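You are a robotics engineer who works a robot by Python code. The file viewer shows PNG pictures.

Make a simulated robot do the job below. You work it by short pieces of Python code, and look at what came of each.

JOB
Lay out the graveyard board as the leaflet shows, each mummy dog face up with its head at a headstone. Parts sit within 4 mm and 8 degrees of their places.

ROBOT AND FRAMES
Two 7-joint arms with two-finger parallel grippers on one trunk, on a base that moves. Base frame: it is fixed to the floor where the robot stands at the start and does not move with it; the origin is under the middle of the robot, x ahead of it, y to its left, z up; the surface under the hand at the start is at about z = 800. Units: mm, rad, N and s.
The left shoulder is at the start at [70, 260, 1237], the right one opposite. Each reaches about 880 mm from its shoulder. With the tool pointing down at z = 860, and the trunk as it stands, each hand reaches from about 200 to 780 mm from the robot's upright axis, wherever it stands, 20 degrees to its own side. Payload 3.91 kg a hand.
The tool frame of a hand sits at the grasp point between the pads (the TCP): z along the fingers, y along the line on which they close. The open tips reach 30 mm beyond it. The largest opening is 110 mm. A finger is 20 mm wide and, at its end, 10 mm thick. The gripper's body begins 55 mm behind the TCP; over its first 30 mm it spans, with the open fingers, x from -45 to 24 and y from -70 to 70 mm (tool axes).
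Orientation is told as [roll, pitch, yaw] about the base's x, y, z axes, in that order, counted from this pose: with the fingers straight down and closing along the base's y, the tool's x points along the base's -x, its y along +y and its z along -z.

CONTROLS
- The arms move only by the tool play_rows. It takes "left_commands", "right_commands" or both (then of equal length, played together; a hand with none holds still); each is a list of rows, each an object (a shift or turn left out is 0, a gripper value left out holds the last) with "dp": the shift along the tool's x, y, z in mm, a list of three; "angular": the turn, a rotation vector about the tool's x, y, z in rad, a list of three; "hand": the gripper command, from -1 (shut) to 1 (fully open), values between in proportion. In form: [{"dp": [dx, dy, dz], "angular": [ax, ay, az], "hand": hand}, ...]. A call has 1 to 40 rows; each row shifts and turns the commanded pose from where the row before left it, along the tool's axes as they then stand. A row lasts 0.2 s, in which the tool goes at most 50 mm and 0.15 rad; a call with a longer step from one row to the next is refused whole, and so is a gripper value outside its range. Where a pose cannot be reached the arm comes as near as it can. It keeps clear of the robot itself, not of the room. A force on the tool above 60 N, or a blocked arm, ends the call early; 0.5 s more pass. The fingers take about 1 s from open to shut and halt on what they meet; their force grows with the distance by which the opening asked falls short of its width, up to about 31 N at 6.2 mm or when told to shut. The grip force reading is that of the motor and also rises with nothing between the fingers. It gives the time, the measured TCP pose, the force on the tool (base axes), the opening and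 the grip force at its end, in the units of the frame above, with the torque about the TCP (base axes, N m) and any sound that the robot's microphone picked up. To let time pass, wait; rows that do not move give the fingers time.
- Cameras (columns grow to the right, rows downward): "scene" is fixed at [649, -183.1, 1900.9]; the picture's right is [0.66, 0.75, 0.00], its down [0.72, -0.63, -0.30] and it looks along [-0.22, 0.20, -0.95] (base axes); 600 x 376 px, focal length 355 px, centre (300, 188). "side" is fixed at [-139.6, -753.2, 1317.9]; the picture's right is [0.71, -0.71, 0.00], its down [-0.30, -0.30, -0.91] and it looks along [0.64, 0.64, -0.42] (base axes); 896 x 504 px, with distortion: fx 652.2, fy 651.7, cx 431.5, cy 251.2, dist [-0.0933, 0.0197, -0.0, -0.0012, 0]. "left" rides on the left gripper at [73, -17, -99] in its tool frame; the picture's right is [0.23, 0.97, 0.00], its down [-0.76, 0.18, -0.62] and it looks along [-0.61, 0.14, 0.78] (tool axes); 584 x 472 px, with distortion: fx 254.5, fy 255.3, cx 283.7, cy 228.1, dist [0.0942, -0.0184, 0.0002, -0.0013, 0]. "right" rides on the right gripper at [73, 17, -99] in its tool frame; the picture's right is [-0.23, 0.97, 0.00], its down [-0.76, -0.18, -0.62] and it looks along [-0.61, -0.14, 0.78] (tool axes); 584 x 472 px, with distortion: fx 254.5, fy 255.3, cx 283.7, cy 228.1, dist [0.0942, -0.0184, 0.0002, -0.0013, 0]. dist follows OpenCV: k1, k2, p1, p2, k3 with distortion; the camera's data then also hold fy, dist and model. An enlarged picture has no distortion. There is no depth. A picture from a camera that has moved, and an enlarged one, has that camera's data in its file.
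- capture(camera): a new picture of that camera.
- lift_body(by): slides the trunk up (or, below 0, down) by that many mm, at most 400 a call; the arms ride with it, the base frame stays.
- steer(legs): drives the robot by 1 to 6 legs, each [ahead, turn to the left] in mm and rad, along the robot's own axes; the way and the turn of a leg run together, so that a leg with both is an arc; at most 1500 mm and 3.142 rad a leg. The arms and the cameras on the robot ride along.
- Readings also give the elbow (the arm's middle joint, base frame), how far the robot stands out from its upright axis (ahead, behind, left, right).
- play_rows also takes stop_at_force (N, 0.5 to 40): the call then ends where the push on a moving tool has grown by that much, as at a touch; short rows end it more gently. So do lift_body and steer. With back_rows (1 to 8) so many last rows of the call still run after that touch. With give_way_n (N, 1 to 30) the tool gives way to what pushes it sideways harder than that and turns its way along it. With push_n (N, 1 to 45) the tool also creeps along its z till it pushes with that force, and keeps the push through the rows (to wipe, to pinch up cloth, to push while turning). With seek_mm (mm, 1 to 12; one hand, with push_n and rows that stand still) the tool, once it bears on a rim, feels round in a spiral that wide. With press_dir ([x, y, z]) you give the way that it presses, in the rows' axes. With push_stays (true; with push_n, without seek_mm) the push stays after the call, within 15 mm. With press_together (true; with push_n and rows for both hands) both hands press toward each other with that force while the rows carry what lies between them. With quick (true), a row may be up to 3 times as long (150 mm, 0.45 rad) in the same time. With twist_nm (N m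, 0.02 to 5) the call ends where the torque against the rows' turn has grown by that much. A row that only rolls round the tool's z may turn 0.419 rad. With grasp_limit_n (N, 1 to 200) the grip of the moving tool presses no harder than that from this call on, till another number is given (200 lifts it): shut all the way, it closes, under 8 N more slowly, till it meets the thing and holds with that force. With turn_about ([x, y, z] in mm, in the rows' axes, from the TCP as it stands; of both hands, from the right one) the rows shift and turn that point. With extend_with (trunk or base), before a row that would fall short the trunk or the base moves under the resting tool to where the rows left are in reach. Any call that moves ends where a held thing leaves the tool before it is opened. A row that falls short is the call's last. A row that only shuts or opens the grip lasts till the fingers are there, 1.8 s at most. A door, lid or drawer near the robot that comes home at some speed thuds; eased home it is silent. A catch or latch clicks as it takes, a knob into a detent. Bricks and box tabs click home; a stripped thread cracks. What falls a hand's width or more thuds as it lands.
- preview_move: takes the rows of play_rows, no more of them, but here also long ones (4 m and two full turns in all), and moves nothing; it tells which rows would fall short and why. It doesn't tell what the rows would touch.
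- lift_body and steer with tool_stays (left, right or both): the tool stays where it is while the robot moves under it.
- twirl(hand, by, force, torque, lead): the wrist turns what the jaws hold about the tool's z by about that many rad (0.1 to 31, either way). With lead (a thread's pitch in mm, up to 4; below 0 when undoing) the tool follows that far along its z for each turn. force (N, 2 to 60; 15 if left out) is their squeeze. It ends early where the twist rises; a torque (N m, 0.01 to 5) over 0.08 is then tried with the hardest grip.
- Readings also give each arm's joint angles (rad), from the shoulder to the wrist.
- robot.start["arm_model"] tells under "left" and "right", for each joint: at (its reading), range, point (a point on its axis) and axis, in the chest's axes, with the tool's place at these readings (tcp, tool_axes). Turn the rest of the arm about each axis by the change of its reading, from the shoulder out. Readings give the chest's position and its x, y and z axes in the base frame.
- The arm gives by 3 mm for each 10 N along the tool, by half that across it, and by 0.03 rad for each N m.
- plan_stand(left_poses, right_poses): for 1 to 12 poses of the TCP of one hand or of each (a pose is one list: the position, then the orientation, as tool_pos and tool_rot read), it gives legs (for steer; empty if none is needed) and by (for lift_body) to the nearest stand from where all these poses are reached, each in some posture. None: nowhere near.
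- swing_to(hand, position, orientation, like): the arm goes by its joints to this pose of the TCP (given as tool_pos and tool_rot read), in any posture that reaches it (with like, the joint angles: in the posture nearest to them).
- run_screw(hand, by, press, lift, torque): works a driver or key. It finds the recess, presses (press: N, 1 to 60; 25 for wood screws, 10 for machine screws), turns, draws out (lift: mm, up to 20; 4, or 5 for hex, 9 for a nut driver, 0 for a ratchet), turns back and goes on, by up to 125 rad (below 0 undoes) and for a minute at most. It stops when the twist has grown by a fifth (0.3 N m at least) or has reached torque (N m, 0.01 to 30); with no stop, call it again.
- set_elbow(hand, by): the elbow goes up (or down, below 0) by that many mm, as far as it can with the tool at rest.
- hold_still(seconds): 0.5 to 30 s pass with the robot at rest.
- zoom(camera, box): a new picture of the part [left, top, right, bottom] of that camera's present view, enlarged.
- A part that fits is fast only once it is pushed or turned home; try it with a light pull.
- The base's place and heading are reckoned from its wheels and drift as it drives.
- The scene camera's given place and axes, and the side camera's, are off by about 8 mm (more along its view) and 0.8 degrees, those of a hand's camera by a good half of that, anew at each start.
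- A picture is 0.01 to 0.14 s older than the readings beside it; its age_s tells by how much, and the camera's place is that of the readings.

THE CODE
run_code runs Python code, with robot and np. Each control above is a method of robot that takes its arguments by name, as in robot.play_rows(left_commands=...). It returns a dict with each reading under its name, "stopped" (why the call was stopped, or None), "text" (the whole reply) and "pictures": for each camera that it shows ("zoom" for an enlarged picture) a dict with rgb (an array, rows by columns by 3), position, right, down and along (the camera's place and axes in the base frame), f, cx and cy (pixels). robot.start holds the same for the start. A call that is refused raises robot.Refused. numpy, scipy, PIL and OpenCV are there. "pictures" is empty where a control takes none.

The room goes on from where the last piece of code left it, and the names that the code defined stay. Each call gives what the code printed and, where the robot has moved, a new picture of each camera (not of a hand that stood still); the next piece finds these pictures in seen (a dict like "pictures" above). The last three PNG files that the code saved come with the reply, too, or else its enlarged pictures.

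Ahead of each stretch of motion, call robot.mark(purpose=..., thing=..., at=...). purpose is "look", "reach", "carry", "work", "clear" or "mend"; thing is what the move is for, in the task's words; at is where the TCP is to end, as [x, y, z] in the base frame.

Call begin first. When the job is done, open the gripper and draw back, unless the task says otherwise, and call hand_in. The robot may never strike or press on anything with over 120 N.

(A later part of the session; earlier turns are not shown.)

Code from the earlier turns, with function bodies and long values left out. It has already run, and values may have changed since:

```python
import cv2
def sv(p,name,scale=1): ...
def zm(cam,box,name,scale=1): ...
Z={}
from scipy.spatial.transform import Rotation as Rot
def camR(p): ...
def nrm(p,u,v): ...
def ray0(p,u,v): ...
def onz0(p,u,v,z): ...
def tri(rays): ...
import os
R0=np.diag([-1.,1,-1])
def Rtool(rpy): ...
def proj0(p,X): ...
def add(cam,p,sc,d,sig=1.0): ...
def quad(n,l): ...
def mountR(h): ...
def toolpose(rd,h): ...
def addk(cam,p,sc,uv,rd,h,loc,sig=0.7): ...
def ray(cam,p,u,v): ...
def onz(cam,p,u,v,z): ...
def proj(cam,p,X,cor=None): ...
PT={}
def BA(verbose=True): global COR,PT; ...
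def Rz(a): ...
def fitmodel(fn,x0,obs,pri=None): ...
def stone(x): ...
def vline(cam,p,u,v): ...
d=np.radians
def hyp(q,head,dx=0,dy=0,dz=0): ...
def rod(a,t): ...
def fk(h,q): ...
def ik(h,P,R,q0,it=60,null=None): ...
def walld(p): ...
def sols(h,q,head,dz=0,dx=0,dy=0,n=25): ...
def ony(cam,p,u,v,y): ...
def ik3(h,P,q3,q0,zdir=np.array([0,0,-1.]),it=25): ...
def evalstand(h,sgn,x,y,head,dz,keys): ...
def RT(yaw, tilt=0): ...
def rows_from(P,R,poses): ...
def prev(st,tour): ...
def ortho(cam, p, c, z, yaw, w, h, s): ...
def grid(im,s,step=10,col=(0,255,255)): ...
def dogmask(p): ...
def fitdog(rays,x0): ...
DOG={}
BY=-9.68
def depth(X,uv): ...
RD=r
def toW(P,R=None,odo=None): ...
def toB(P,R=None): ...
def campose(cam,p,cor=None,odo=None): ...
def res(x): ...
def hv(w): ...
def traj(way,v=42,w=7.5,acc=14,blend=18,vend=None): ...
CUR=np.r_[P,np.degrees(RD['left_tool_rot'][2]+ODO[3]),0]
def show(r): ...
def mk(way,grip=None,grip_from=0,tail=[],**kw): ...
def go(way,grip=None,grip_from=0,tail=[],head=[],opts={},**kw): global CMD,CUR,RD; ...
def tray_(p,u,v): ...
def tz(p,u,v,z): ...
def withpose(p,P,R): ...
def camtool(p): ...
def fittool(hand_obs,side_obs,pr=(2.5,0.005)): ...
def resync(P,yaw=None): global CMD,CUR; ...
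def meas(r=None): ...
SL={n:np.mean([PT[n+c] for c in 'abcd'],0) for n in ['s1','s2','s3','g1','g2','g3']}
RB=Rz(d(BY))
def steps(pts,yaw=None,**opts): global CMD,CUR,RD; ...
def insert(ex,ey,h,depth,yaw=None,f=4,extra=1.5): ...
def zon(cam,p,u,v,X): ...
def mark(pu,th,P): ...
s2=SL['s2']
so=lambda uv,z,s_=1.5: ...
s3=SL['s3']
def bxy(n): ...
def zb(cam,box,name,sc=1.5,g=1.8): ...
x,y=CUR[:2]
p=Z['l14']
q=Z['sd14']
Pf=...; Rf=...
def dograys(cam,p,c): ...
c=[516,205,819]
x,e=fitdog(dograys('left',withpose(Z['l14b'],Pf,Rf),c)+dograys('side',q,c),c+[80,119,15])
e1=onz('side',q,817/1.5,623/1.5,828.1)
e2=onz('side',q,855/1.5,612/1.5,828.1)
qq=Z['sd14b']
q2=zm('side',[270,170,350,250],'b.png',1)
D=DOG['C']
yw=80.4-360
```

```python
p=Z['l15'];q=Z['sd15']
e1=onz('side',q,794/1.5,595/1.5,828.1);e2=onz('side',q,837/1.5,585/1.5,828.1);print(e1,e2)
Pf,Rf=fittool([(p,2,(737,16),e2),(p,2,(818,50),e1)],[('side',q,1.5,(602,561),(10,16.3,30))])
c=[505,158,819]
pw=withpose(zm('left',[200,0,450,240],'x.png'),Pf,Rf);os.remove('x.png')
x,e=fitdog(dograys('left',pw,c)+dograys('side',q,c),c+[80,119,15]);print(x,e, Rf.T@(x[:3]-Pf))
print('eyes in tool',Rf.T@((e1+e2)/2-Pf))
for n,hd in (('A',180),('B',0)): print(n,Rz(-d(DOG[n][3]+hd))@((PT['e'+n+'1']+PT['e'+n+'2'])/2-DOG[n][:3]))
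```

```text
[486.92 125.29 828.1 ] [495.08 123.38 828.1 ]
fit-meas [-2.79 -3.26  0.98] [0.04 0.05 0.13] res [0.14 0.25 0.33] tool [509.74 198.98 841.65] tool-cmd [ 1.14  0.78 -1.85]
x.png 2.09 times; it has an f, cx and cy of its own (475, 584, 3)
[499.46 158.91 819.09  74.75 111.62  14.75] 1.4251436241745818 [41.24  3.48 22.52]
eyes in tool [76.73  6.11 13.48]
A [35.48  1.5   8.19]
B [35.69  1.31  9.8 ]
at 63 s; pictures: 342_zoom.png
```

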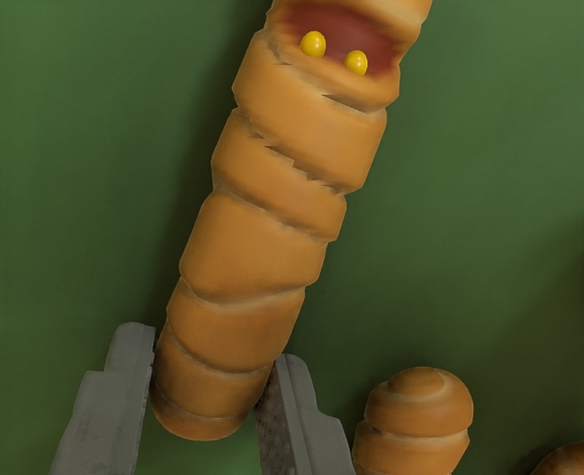

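```python
resync(Pf)
DOG['C'][:2]=[499.2,159.0];D=DOG['C'];yw=74.8-360
mark('mend','mummy dog',[D[0],D[1],843.5])
go([[D[0],D[1],843.5,yw]],head=[{'hand':hv(44)}],tail=[{'hand':-1}])
Z['l15']=zm('left',[170,20,420,270],'a.png',2)
Z['sd15']=zm('side',[280,185,360,260],'b.png',1.5)
```

```text
6 rows
stopped None | t 66.0 W [501.59 162.3  844.06] rpy [ 0.03 -0.01 74.83] cmd [ 499.2  159.   843.5 -285.2    0. ] F [0.0, 0.8, 0.8] T [0.02, -0.01, -0.03] grip 32.2 8.3 
   q [1.984, 1.096, 2.019, 2.011, 0.745, -0.14, -1.859] elbow [507.6, 9.7, 1284.1] 400 chest [-129.7, 109.7, 1236.5] []
a.png 1.98 times; it has an f, cx and cy of its own (475, 584, 3)
b.png 6.70 times; it has an f, cx and cy of its own (506, 896, 3)
at 66 s; pictures: scene, left, side, a.png, b.png
```

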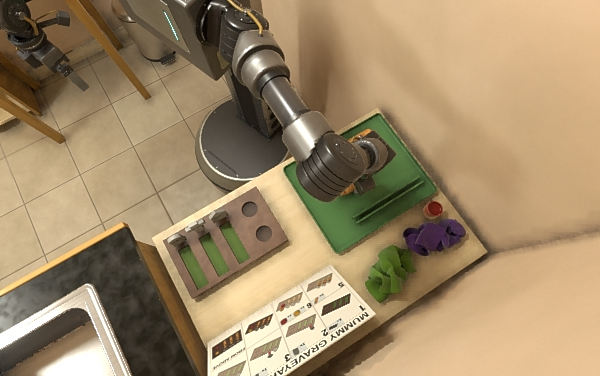

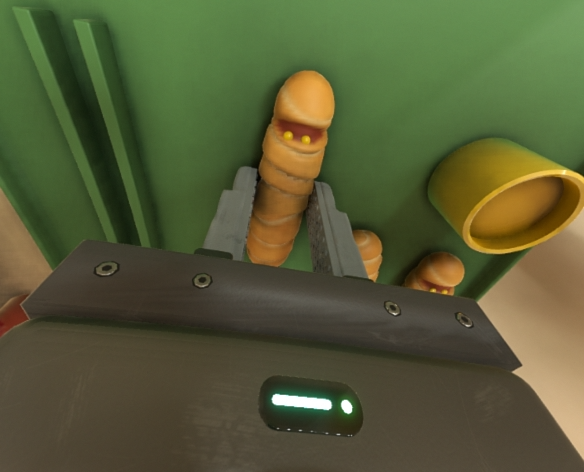

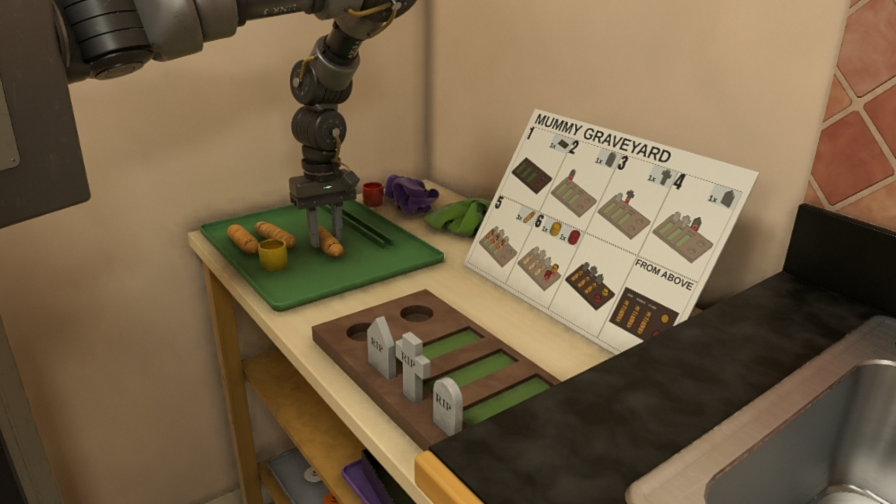

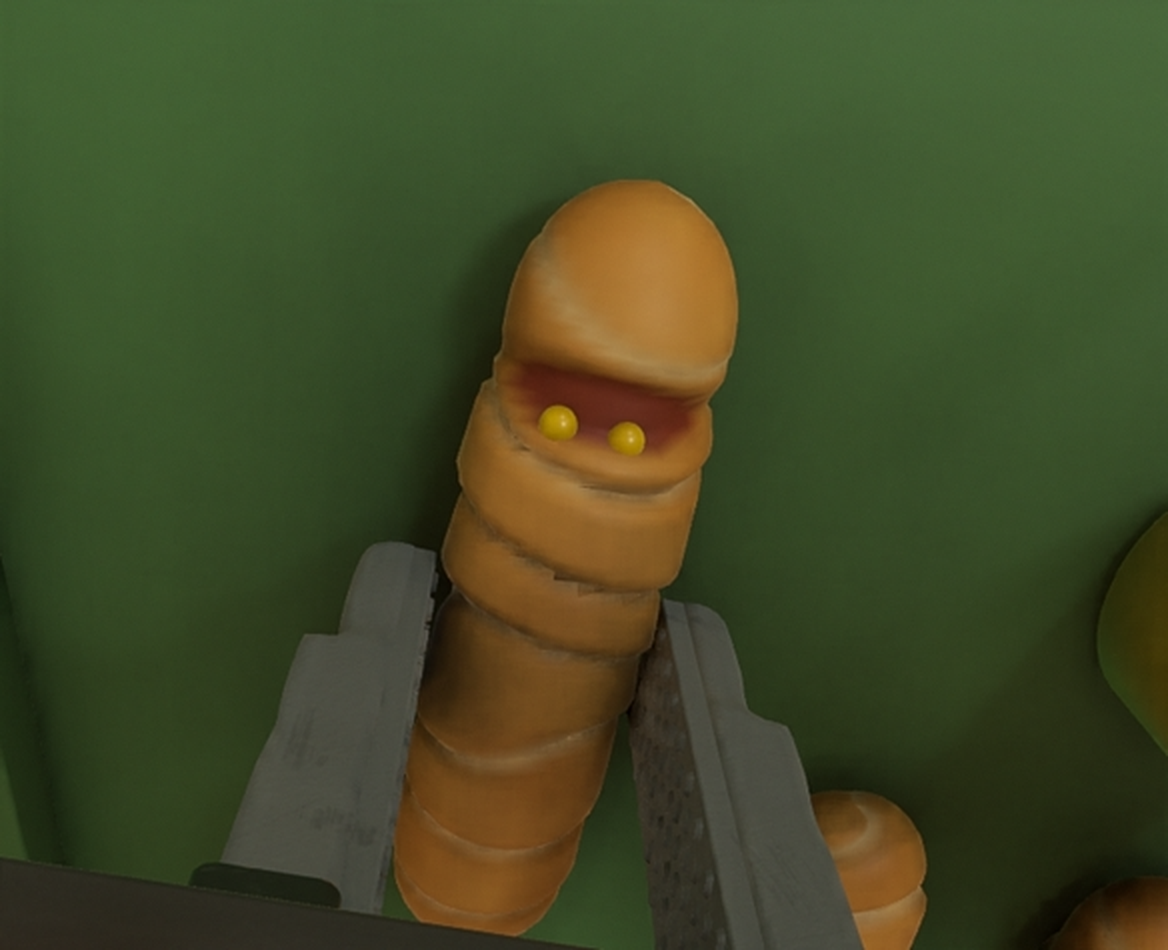

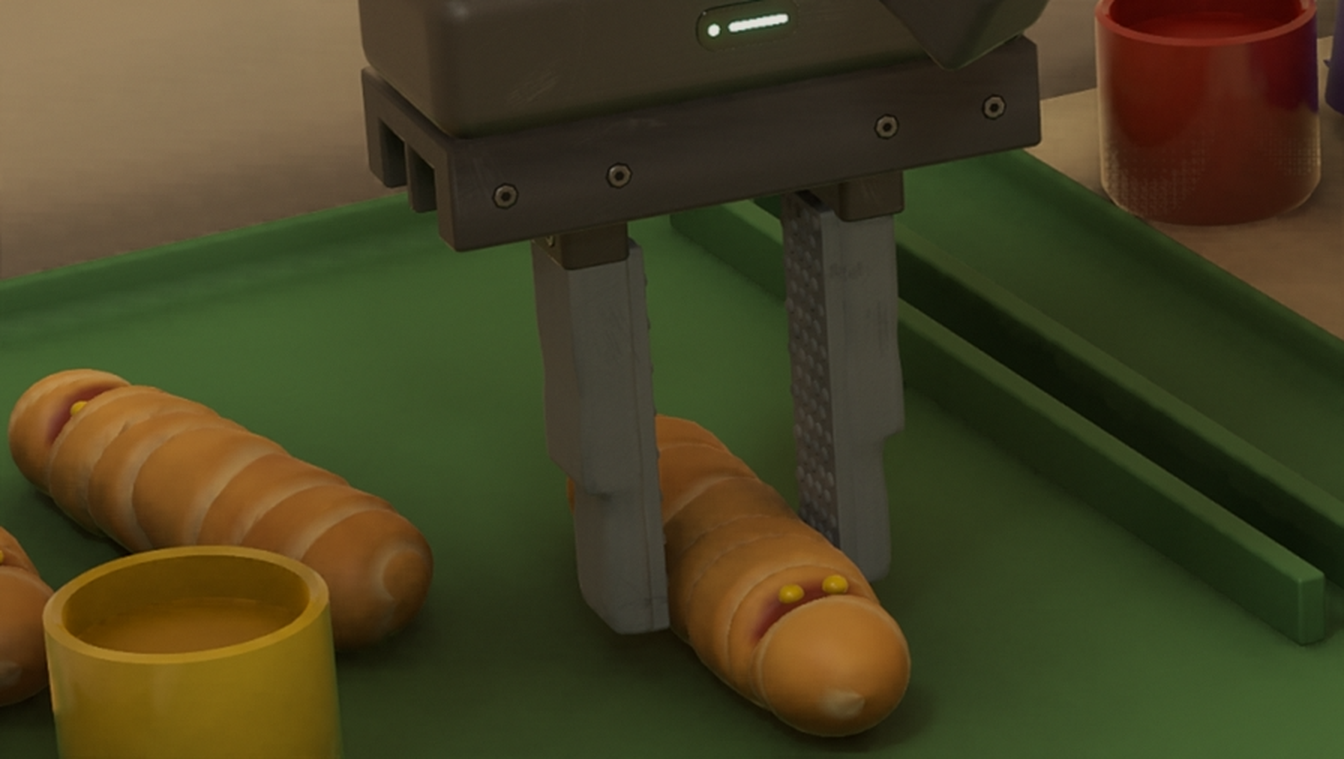

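```python
p=Z['l15'];print(tz(p,558/2,422/2,15.4),tz(p,627/2,438/2,15.4))
g=SL['g1'];yw=BY-360
mark('carry','mummy dog',[g[0],g[1],857.5])
go([[CUR[0],CUR[1],895,CUR[3]],[440,-200,905,yw+6],[g[0],g[1],892,yw],[g[0],g[1],867,yw]],blend=12)
Z['l16']=zm('left',[170,20,420,270],'a.png',2)
Z['sd16']=zm('side',[440,335,570,430],'b.png',1.5)
Z['l16b']=zm('left',[330,0,584,280],'c.png',2)
```

```text
[36.34 -5.35 15.4 ] [36.3   3.07 15.4 ]
21 rows
stopped None | t 70.6 W [ 370.69 -376.49  865.67] rpy [-0.02  0.05 -9.38] cmd [ 366.89 -376.5   867.   -369.68    0.  ] F [-0.2, 0.0, -0.2] T [-0.02, -0.02, -0.02] grip 32.2 8.0 
   q [1.691, -0.106, 2.239, 1.428, 0.935, 0.204, -1.677] elbow [191.9, -287.3, 1263.6] 746 chest [-130.3, 109.1, 1234.4] []
a.png 1.98 times; it has an f, cx and cy of its own (475, 584, 3)
b.png 5.21 times; it has an f, cx and cy of its own (506, 896, 3)
c.png 1.78 times; it has an f, cx and cy of its own (475, 584, 3)
at 71 s; pictures: scene, left, side, a.png, b.png, c.png
```

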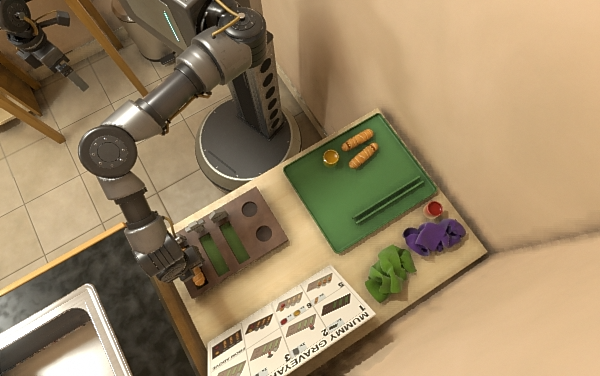

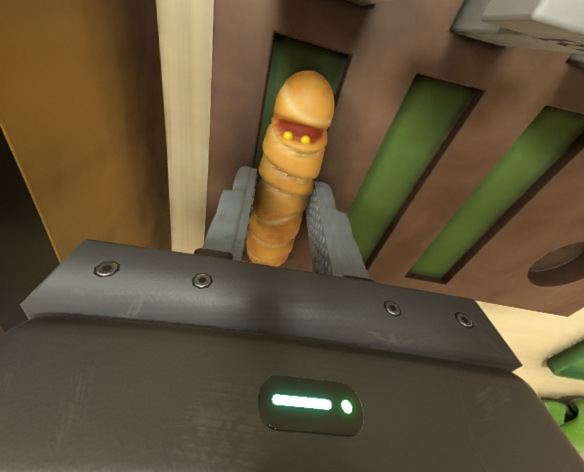

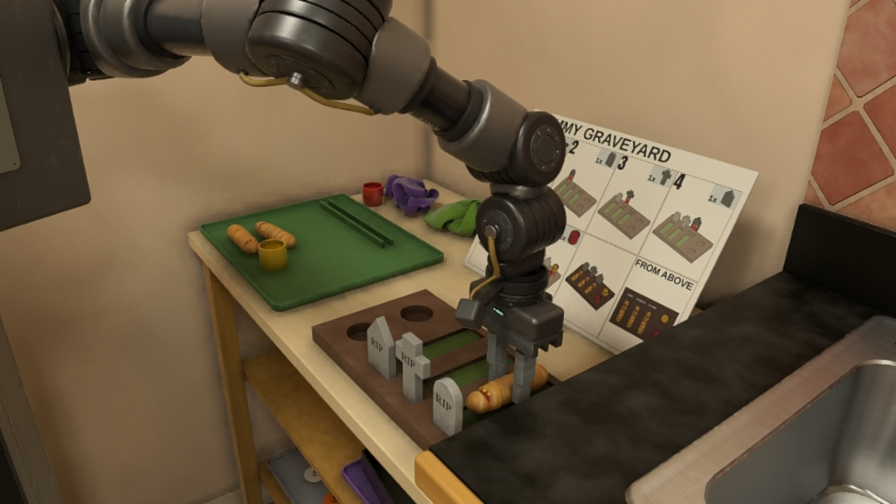

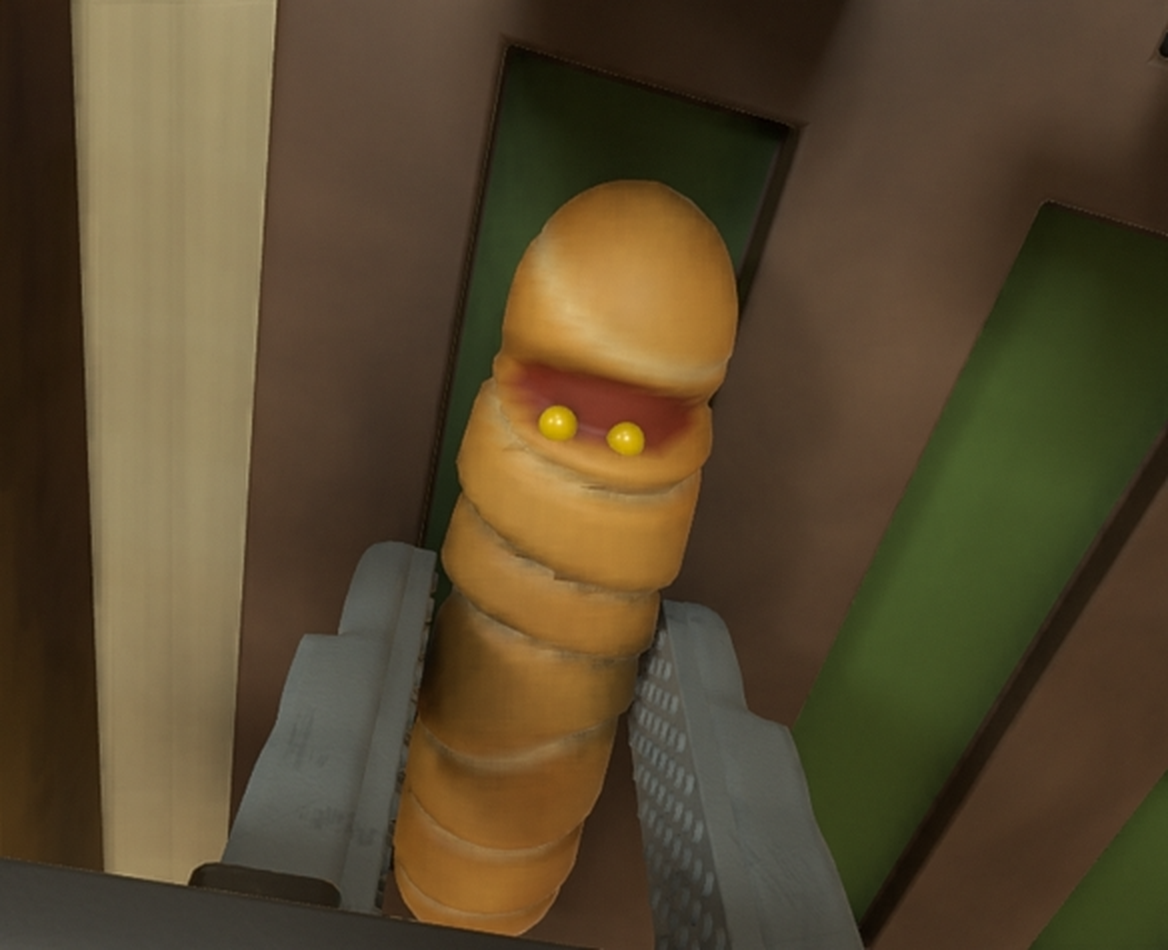

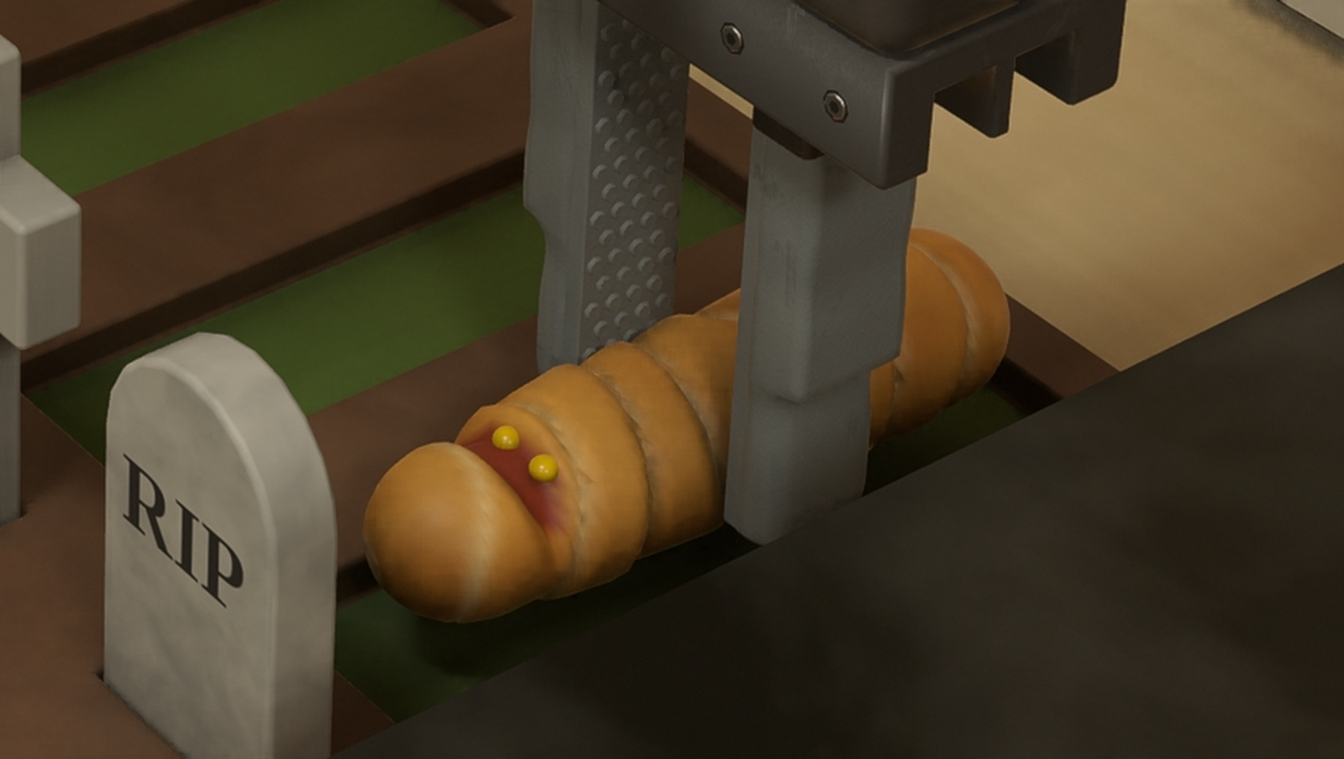

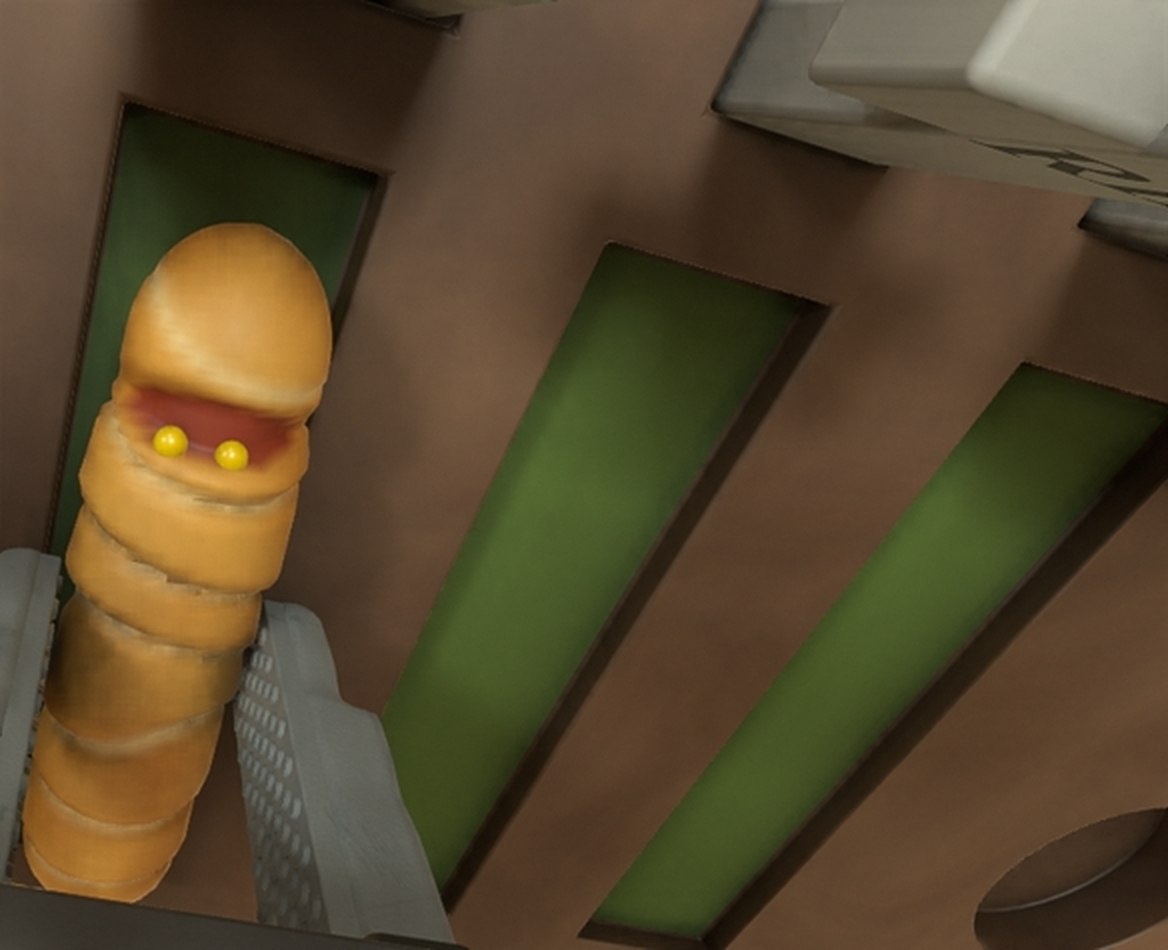

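```python
p=Z['l16'];q=Z['sd16'];pb=Z['l16b']
Pf,Rf=fittool([(p,2,(503,37),PT['g1a']),(p,2,(806,124),PT['g1b']),(pb,2,(609,238),PT['g2a']),(pb,2,(837,305),PT['g2b']),(pb,2,(1024,361),PT['g3a']),(pb,2,(577,936),PT['g3d'])],[('side',q,1.5,(543,468),(36.3,-5.35,15.4)),('side',q,1.5,(506,438),(36.3,3.07,15.4))])
e=RB.T@(Pf+Rf@[1.2,0,38.5]-g);print('dog bottom vs grave',e,np.degrees(Rot.from_matrix(Rf@R0).as_euler('xyz')))
assert np.abs(e).max()<6
def lay(g,e,Pf,depth=6.2):
    resync(Pf);c=CUR[:3]-RB@[e[0],e[1],0];h=e[2]
    steps([c+[0,0,z] for z in (-1.0,-h*0.5-1.8,-h-3.5,-h-5.2,-h-6.3,-h-7.2)],stop_at_force=2.5)
lay(g,e,Pf)
Z['l17']=zm('left',[170,20,420,270],'a.png',2)
Z['sd17']=zm('side',[440,335,570,430],'b.png',1.5)
```

```text
fit-meas [-0.51  1.1  -0.22] [ 0.28 -0.01  0.36] res [0.34 0.41 0.17 0.16 0.44 0.02 0.19 0.08] tool [ 370.18 -375.39  865.45] tool-cmd [ 3.29  1.11 -1.55]
dog bottom vs grave [1.8  1.81 1.71] [ 0.25  0.08 -9.02]
stopped None | t 72.3 W [ 369.32 -376.16  858.8 ] rpy [-0.13  0.07 -9.39] cmd [ 368.11 -376.87  856.54 -369.68    0.  ] F [-0.2, 0.0, -1.0] T [0.04, 0.03, -0.01] grip 32.2 7.5 
   q [1.677, -0.108, 2.244, 1.421, 0.93, 0.194, -1.672] elbow [192.8, -285.5, 1256.5] 744 chest [-130.1, 109.1, 1234.4] []
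moved [-1.41  0.1  -6.87]
a.png 1.98 times; it has an f, cx and cy of its own (475, 584, 3)
b.png 5.21 times; it has an f, cx and cy of its own (506, 896, 3)
at 72 s; pictures: scene, left, side, a.png, b.png
```

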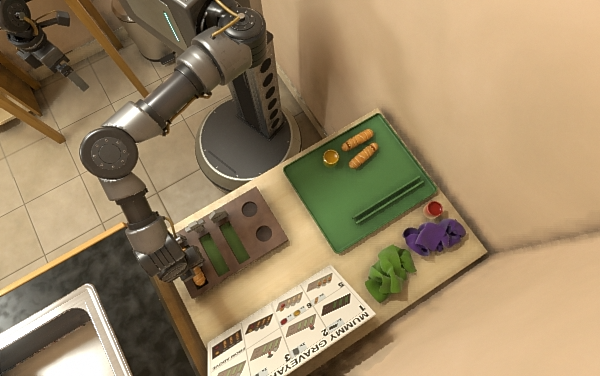

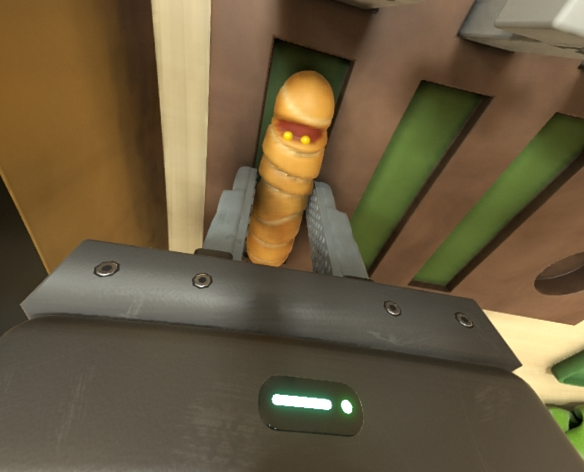

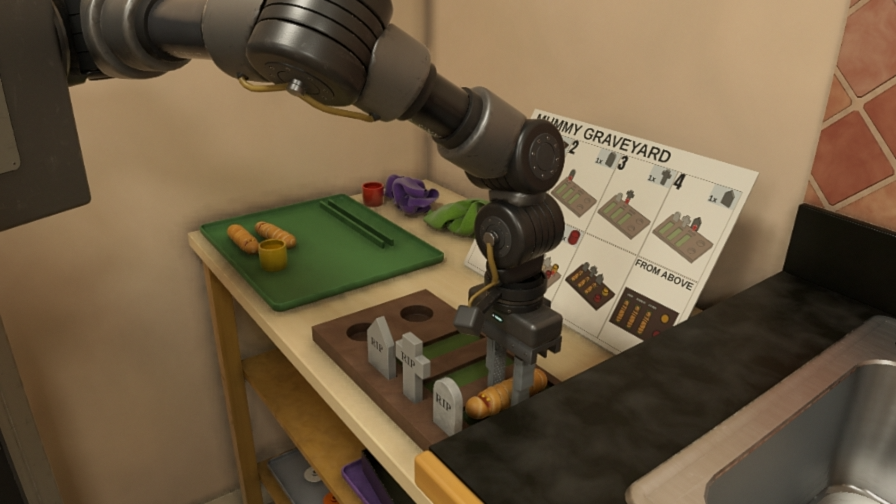

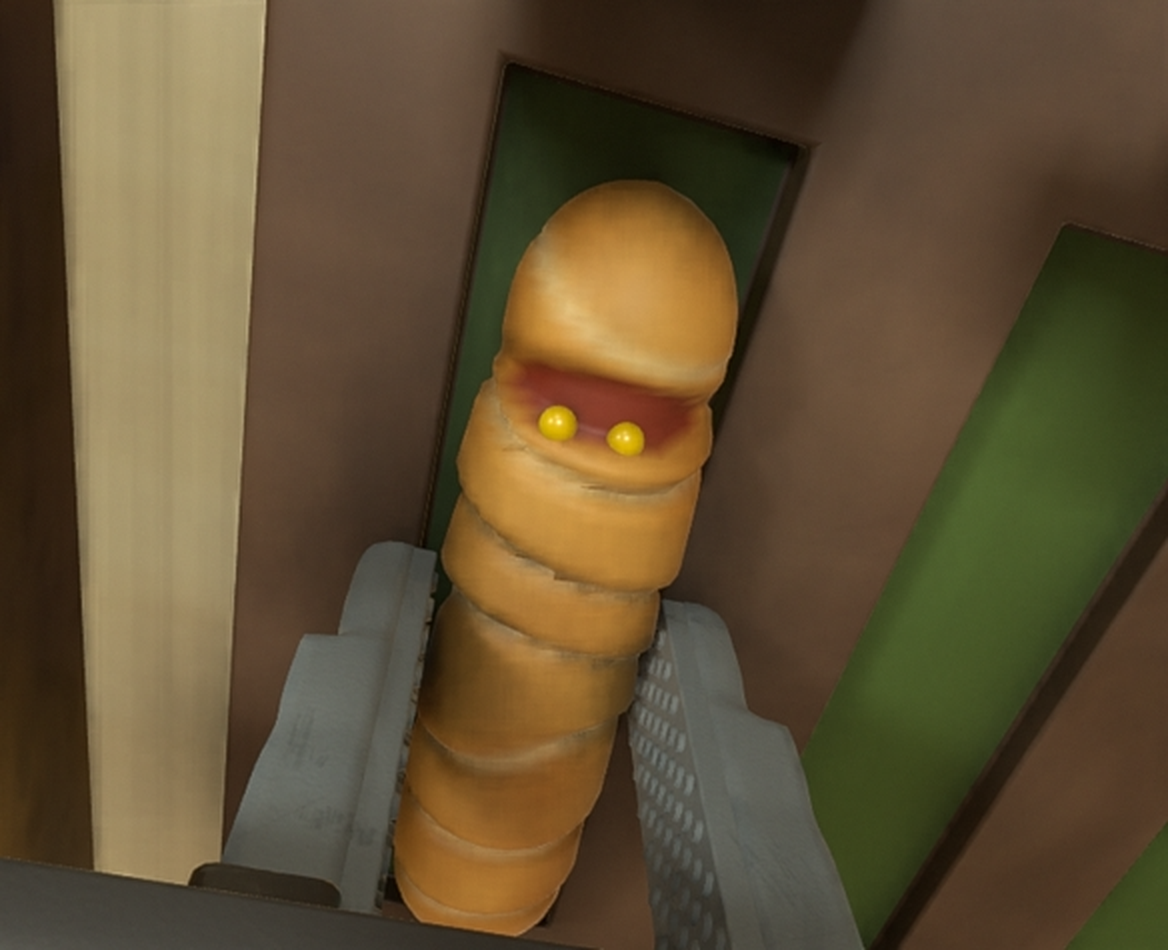

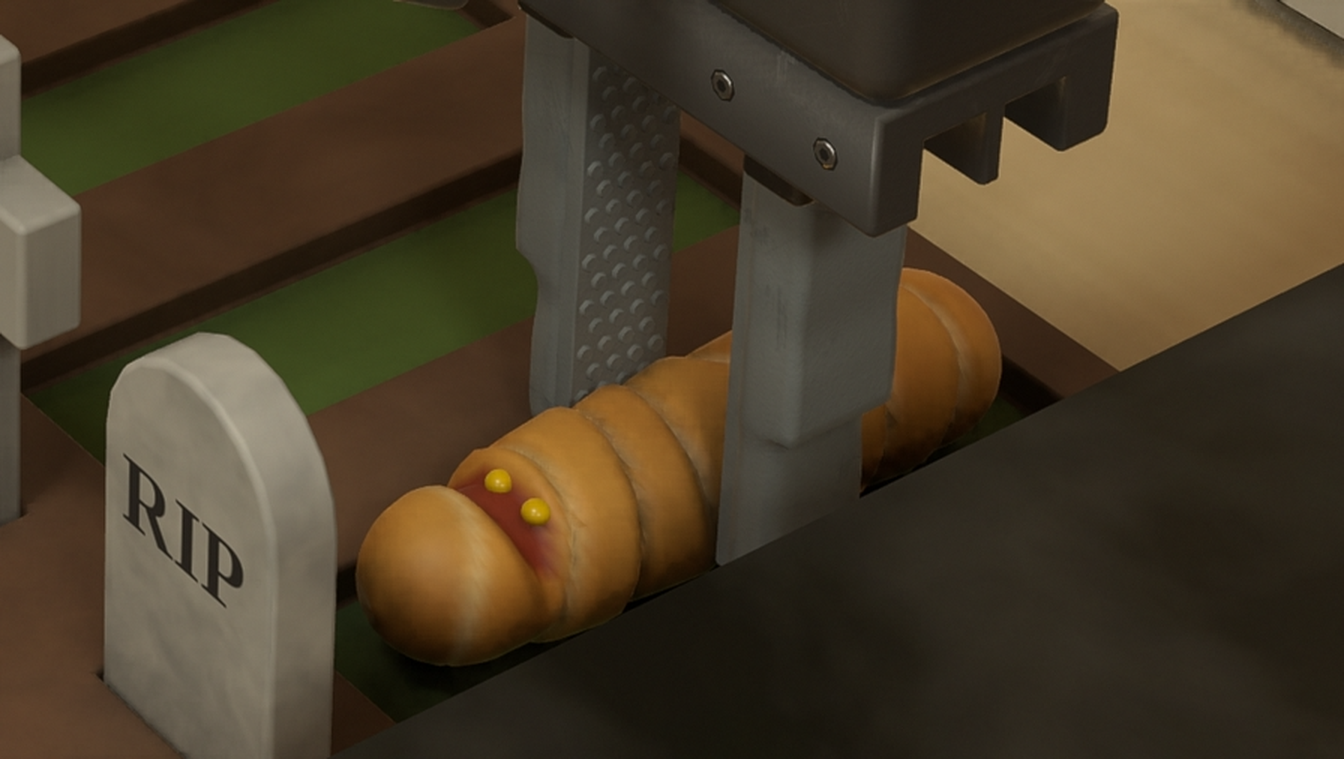

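```python
p=Z['l17'];q=Z['sd17']
Pf,Rf=fittool([(p,2,(501,54),PT['g1a']),(p,2,(819,144),PT['g1b']),(p,2,(1066,222),PT['g2a'])],[('side',q,1.5,(535,512),(36.3,-5.35,15.4)),('side',q,1.5,(498,481),(36.3,3.07,15.4))])
e=RB.T@(Pf+Rf@[1.2,0,38.5]-g);print('dog bottom vs grave',e)
qq=Z['sd14b'];Xc=onz('side',qq,1174/1.5,201/1.5,825.0);print('green z',zon('side',qq,1173/1.5,226/1.5,Xc))
resync(Pf);steps([CUR[:3]+[0,0,z] for z in (-0.8,-1.6)],stop_at_force=2.5)
Z['sd17']=zm('side',[440,335,570,430],'b.png',1.5)
```

```text
fit-meas [-0.42  0.71 -0.71] [ 0.02 -0.02  0.21] res [0.41 0.53 0.42 0.13 0.15] tool [ 368.9  -375.45  858.09] tool-cmd [0.79 1.42 1.55]
dog bottom vs grave [ 0.56  1.29 -5.65]
green z 818.3014545611392
stopped stopped in row 2 (left hand): the force on the tool changed by as much as was asked; the commanded pose now lies on the row's line, as far along as the tool got | t 73.5 W [ 369.31 -376.72  856.63] rpy [-0.13  0.13 -9.37] cmd [ 368.89 -376.01  855.91 -369.68    0.  ] F [-0.8, 0.4, 0.9] T [0.0, 0.03, 0.03] grip 32.2 8.2 
   q [1.676, -0.106, 2.244, 1.415, 0.929, 0.195, -1.669] elbow [192.0, -287.1, 1255.7] 746 chest [-130.3, 109.3, 1234.4] []
moved [ 0.09 -0.56 -2.17]
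b.png 5.21 times; it has an f, cx and cy of its own (506, 896, 3)
at 73 s; pictures: scene, side, b.png
```

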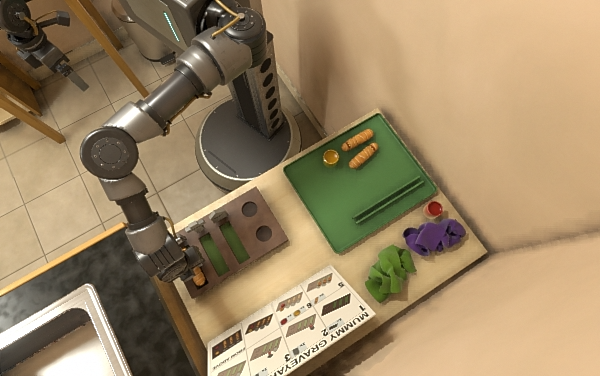

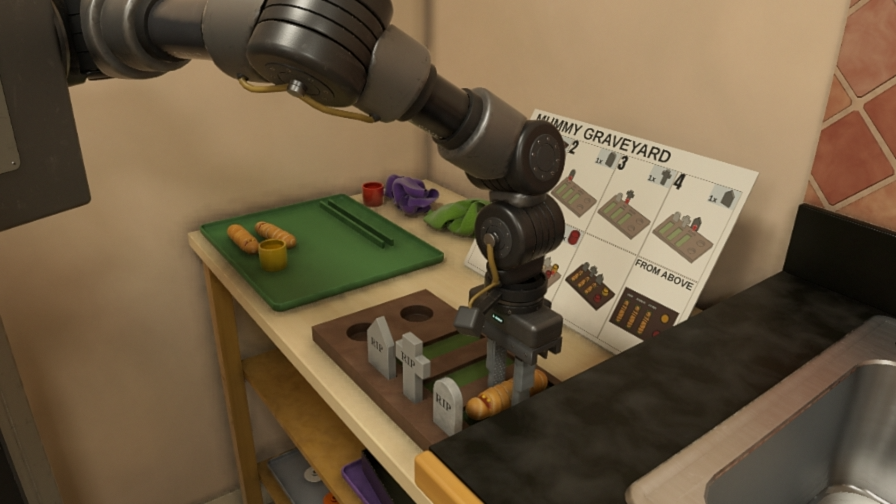

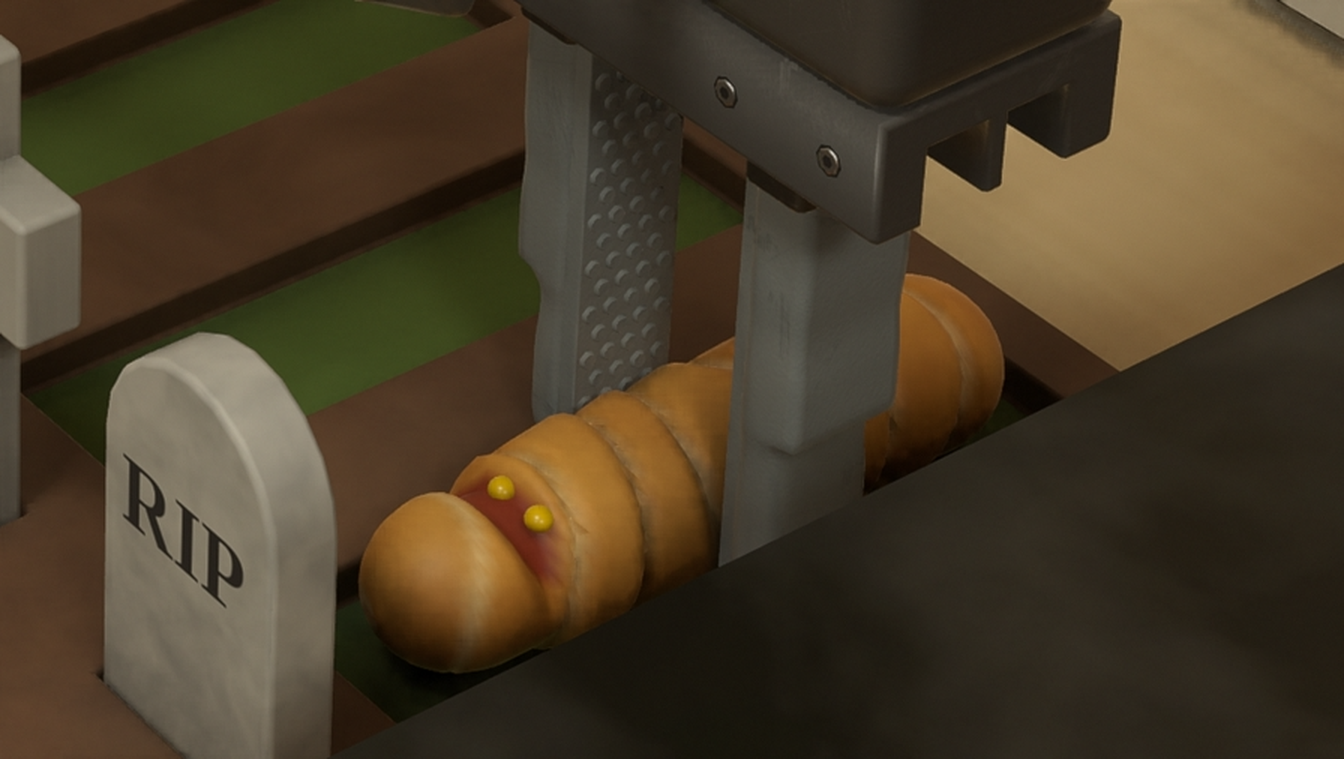

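```python
resync([368.9,-376,856.9],-369.3)
x,y=CUR[:2]
mark('clear','mummy dog',[x,y,900])
go([[x,y,900,CUR[3]]],head=[{'hand':hv(46)}])
D=DOG['B'];yw=D[3]-360
mark('reach','second mummy dog',[D[0],D[1],844])
go([[450,-120,912,-335],[D[0],D[1]-10,906,yw],[D[0],D[1],880,yw]],blend=12)
Z['l18']=zm('left',[170,30,450,270],'a.png',2)
Z['sd18']=zm('side',[230,180,310,260],'b.png',1.5)
Z['sd18b']=zm('side',[440,335,570,430],'c.png',1)
```

```text
5 rows
stopped None | t 75.1 W [ 370.04 -374.84  901.17] rpy [-0.15  0.02 -9.41] cmd [ 368.9 -376.   900.  -369.3    0. ] F [0.0, -0.4, 0.5] T [-0.03, 0.0, -0.05] grip 46.4 0.0 
   q [1.754, -0.131, 2.199, 1.48, 0.984, 0.23, -1.691] elbow [182.6, -284.3, 1285.7] 744 chest [-130.2, 109.2, 1234.4] []
20 rows
stopped None | t 79.4 W [449.18 253.26 880.69] rpy [ 0.01 -0.03 89.76] cmd [ 447.8   253.41  880.   -270.24    0.  ] F [0.1, -0.1, -0.3] T [0.0, -0.03, 0.0] grip 46.4 0.0 
   q [1.808, 1.237, 1.806, 2.128, 1.134, -0.173, -1.92] elbow [516.0, 64.0, 1249.1] 345 chest [-130.1, 109.6, 1234.8] []
a.png 2.06 times; it has an f, cx and cy of its own (475, 584, 3)
b.png 6.26 times; it has an f, cx and cy of its own (506, 896, 3)
c.png 5.21 times; it has an f, cx and cy of its own (506, 896, 3)
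at 79 s; pictures: scene, left, side, a.png, b.png, c.png
```

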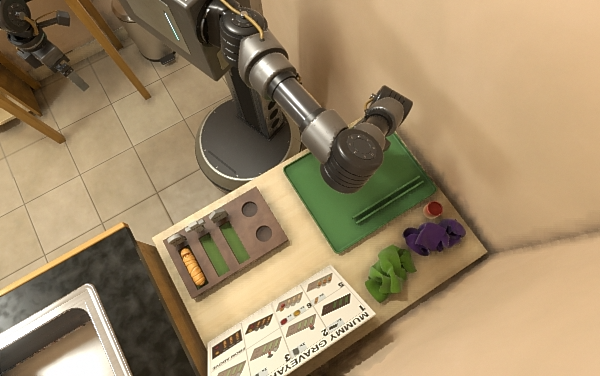

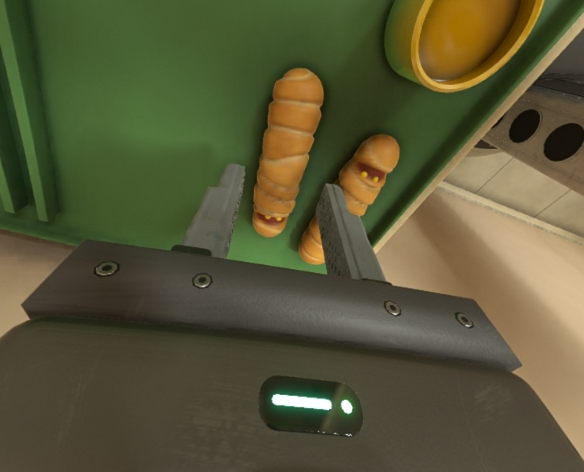

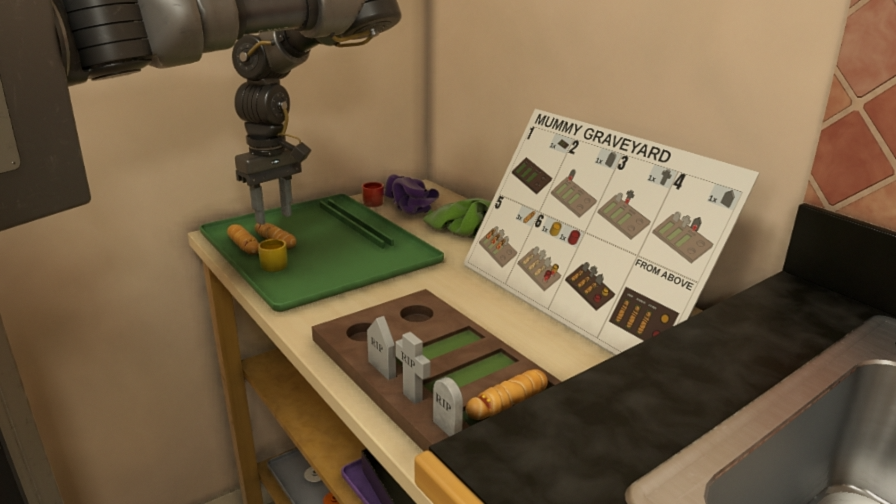

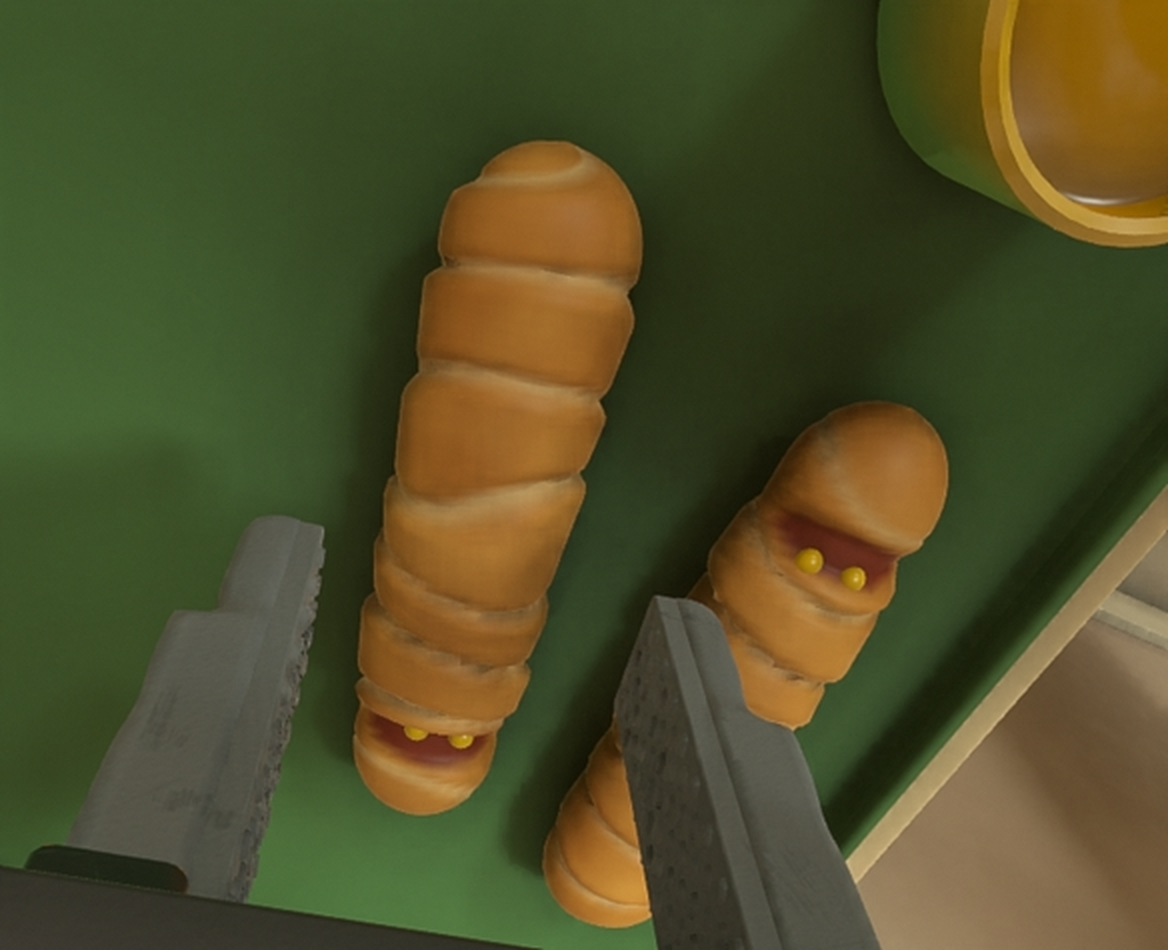

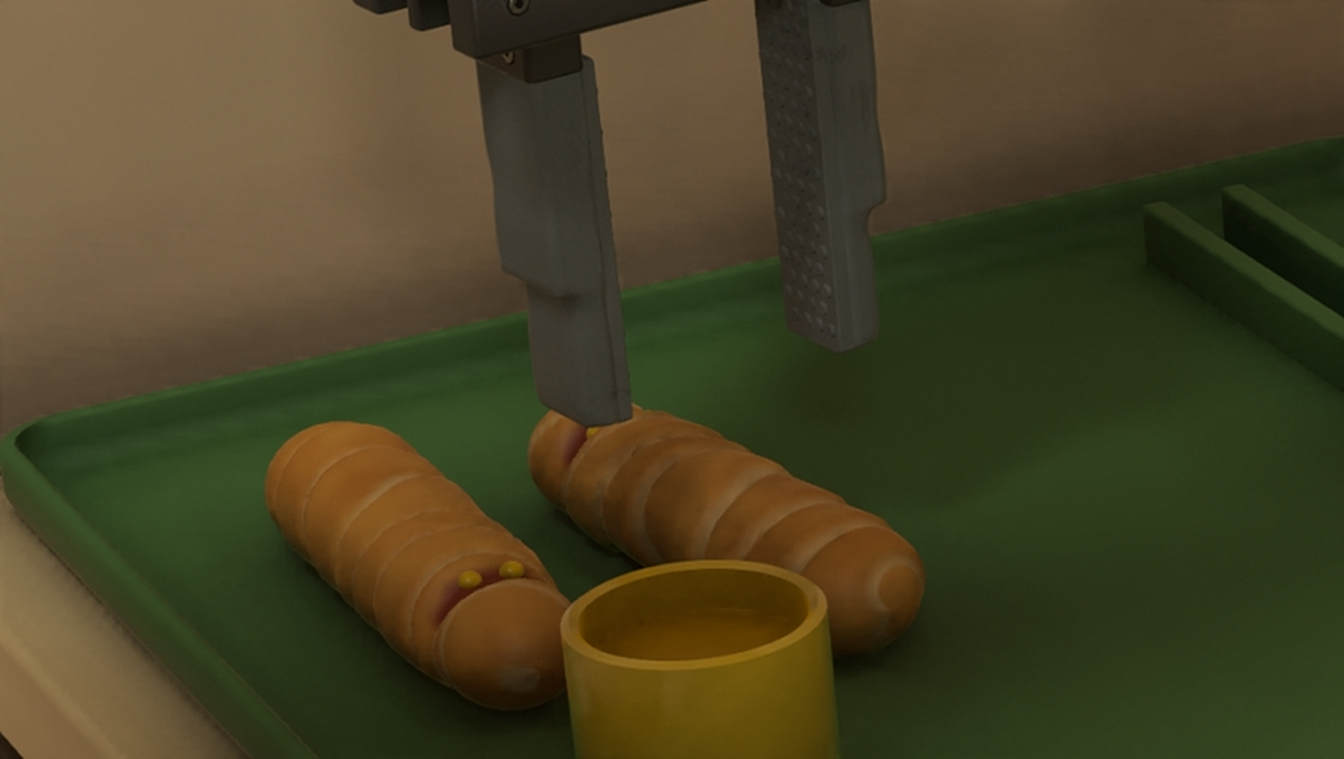

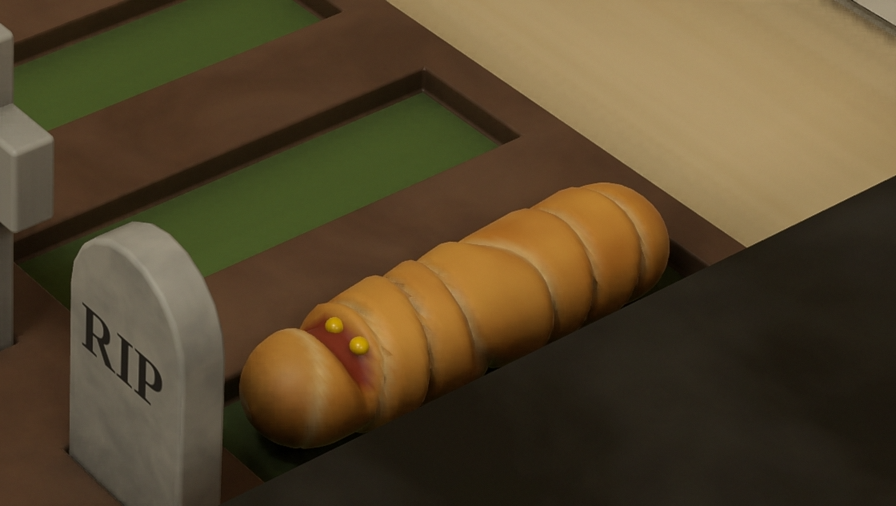

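```python
p=Z['l18'];q=Z['sd18']
Pf,Rf=fittool([(p,2,(415,731),PT['eB2']),(p,2,(461,739),PT['eB1']),(p,2,(810,561),PT['eA2']),(p,2,(854,579),PT['eA1'])],[('side',q,1.5,(788,327),(-10,-23.6,30)),('side',q,1.5,(838,353),(10,-23.6,30)),('side',q,1.5,(633,416),(10,23.6,30))])
assert np.linalg.norm(Pf-CUR[:3])<7
resync(Pf)
go([[D[0],D[1],868,yw],[D[0],D[1],844.5,yw]],blend=4,tail=[{'hand':-1}])
Z['l19']=zm('left',[170,20,420,270],'a.png',2)
Z['sd19']=zm('side',[230,180,310,260],'b.png',1.5)
```

```text
fit-meas [-1.73 -2.6   0.5 ] [ 0.13 -0.08  0.16] res [0.7  0.19 0.3  0.5  0.81 0.38 0.41] tool [447.45 250.67 881.19] tool-cmd [-0.35 -2.75  1.19]
5 rows
stopped None | t 82.1 W [447.52 257.07 843.88] rpy [ 0.01  0.05 89.7 ] cmd [ 447.8   253.41  844.5  -270.24    0.  ] F [-0.6, 0.7, -0.5] T [0.01, 0.0, 0.0] grip 32.2 8.1 
   q [1.824, 1.302, 1.943, 2.063, 0.986, -0.218, -1.888] elbow [519.4, 85.1, 1242.8] 323 chest [-129.9, 109.4, 1234.8] []
a.png 1.98 times; it has an f, cx and cy of its own (475, 584, 3)
b.png 6.26 times; it has an f, cx and cy of its own (506, 896, 3)
at 82 s; pictures: scene, left, side, a.png, b.png
```

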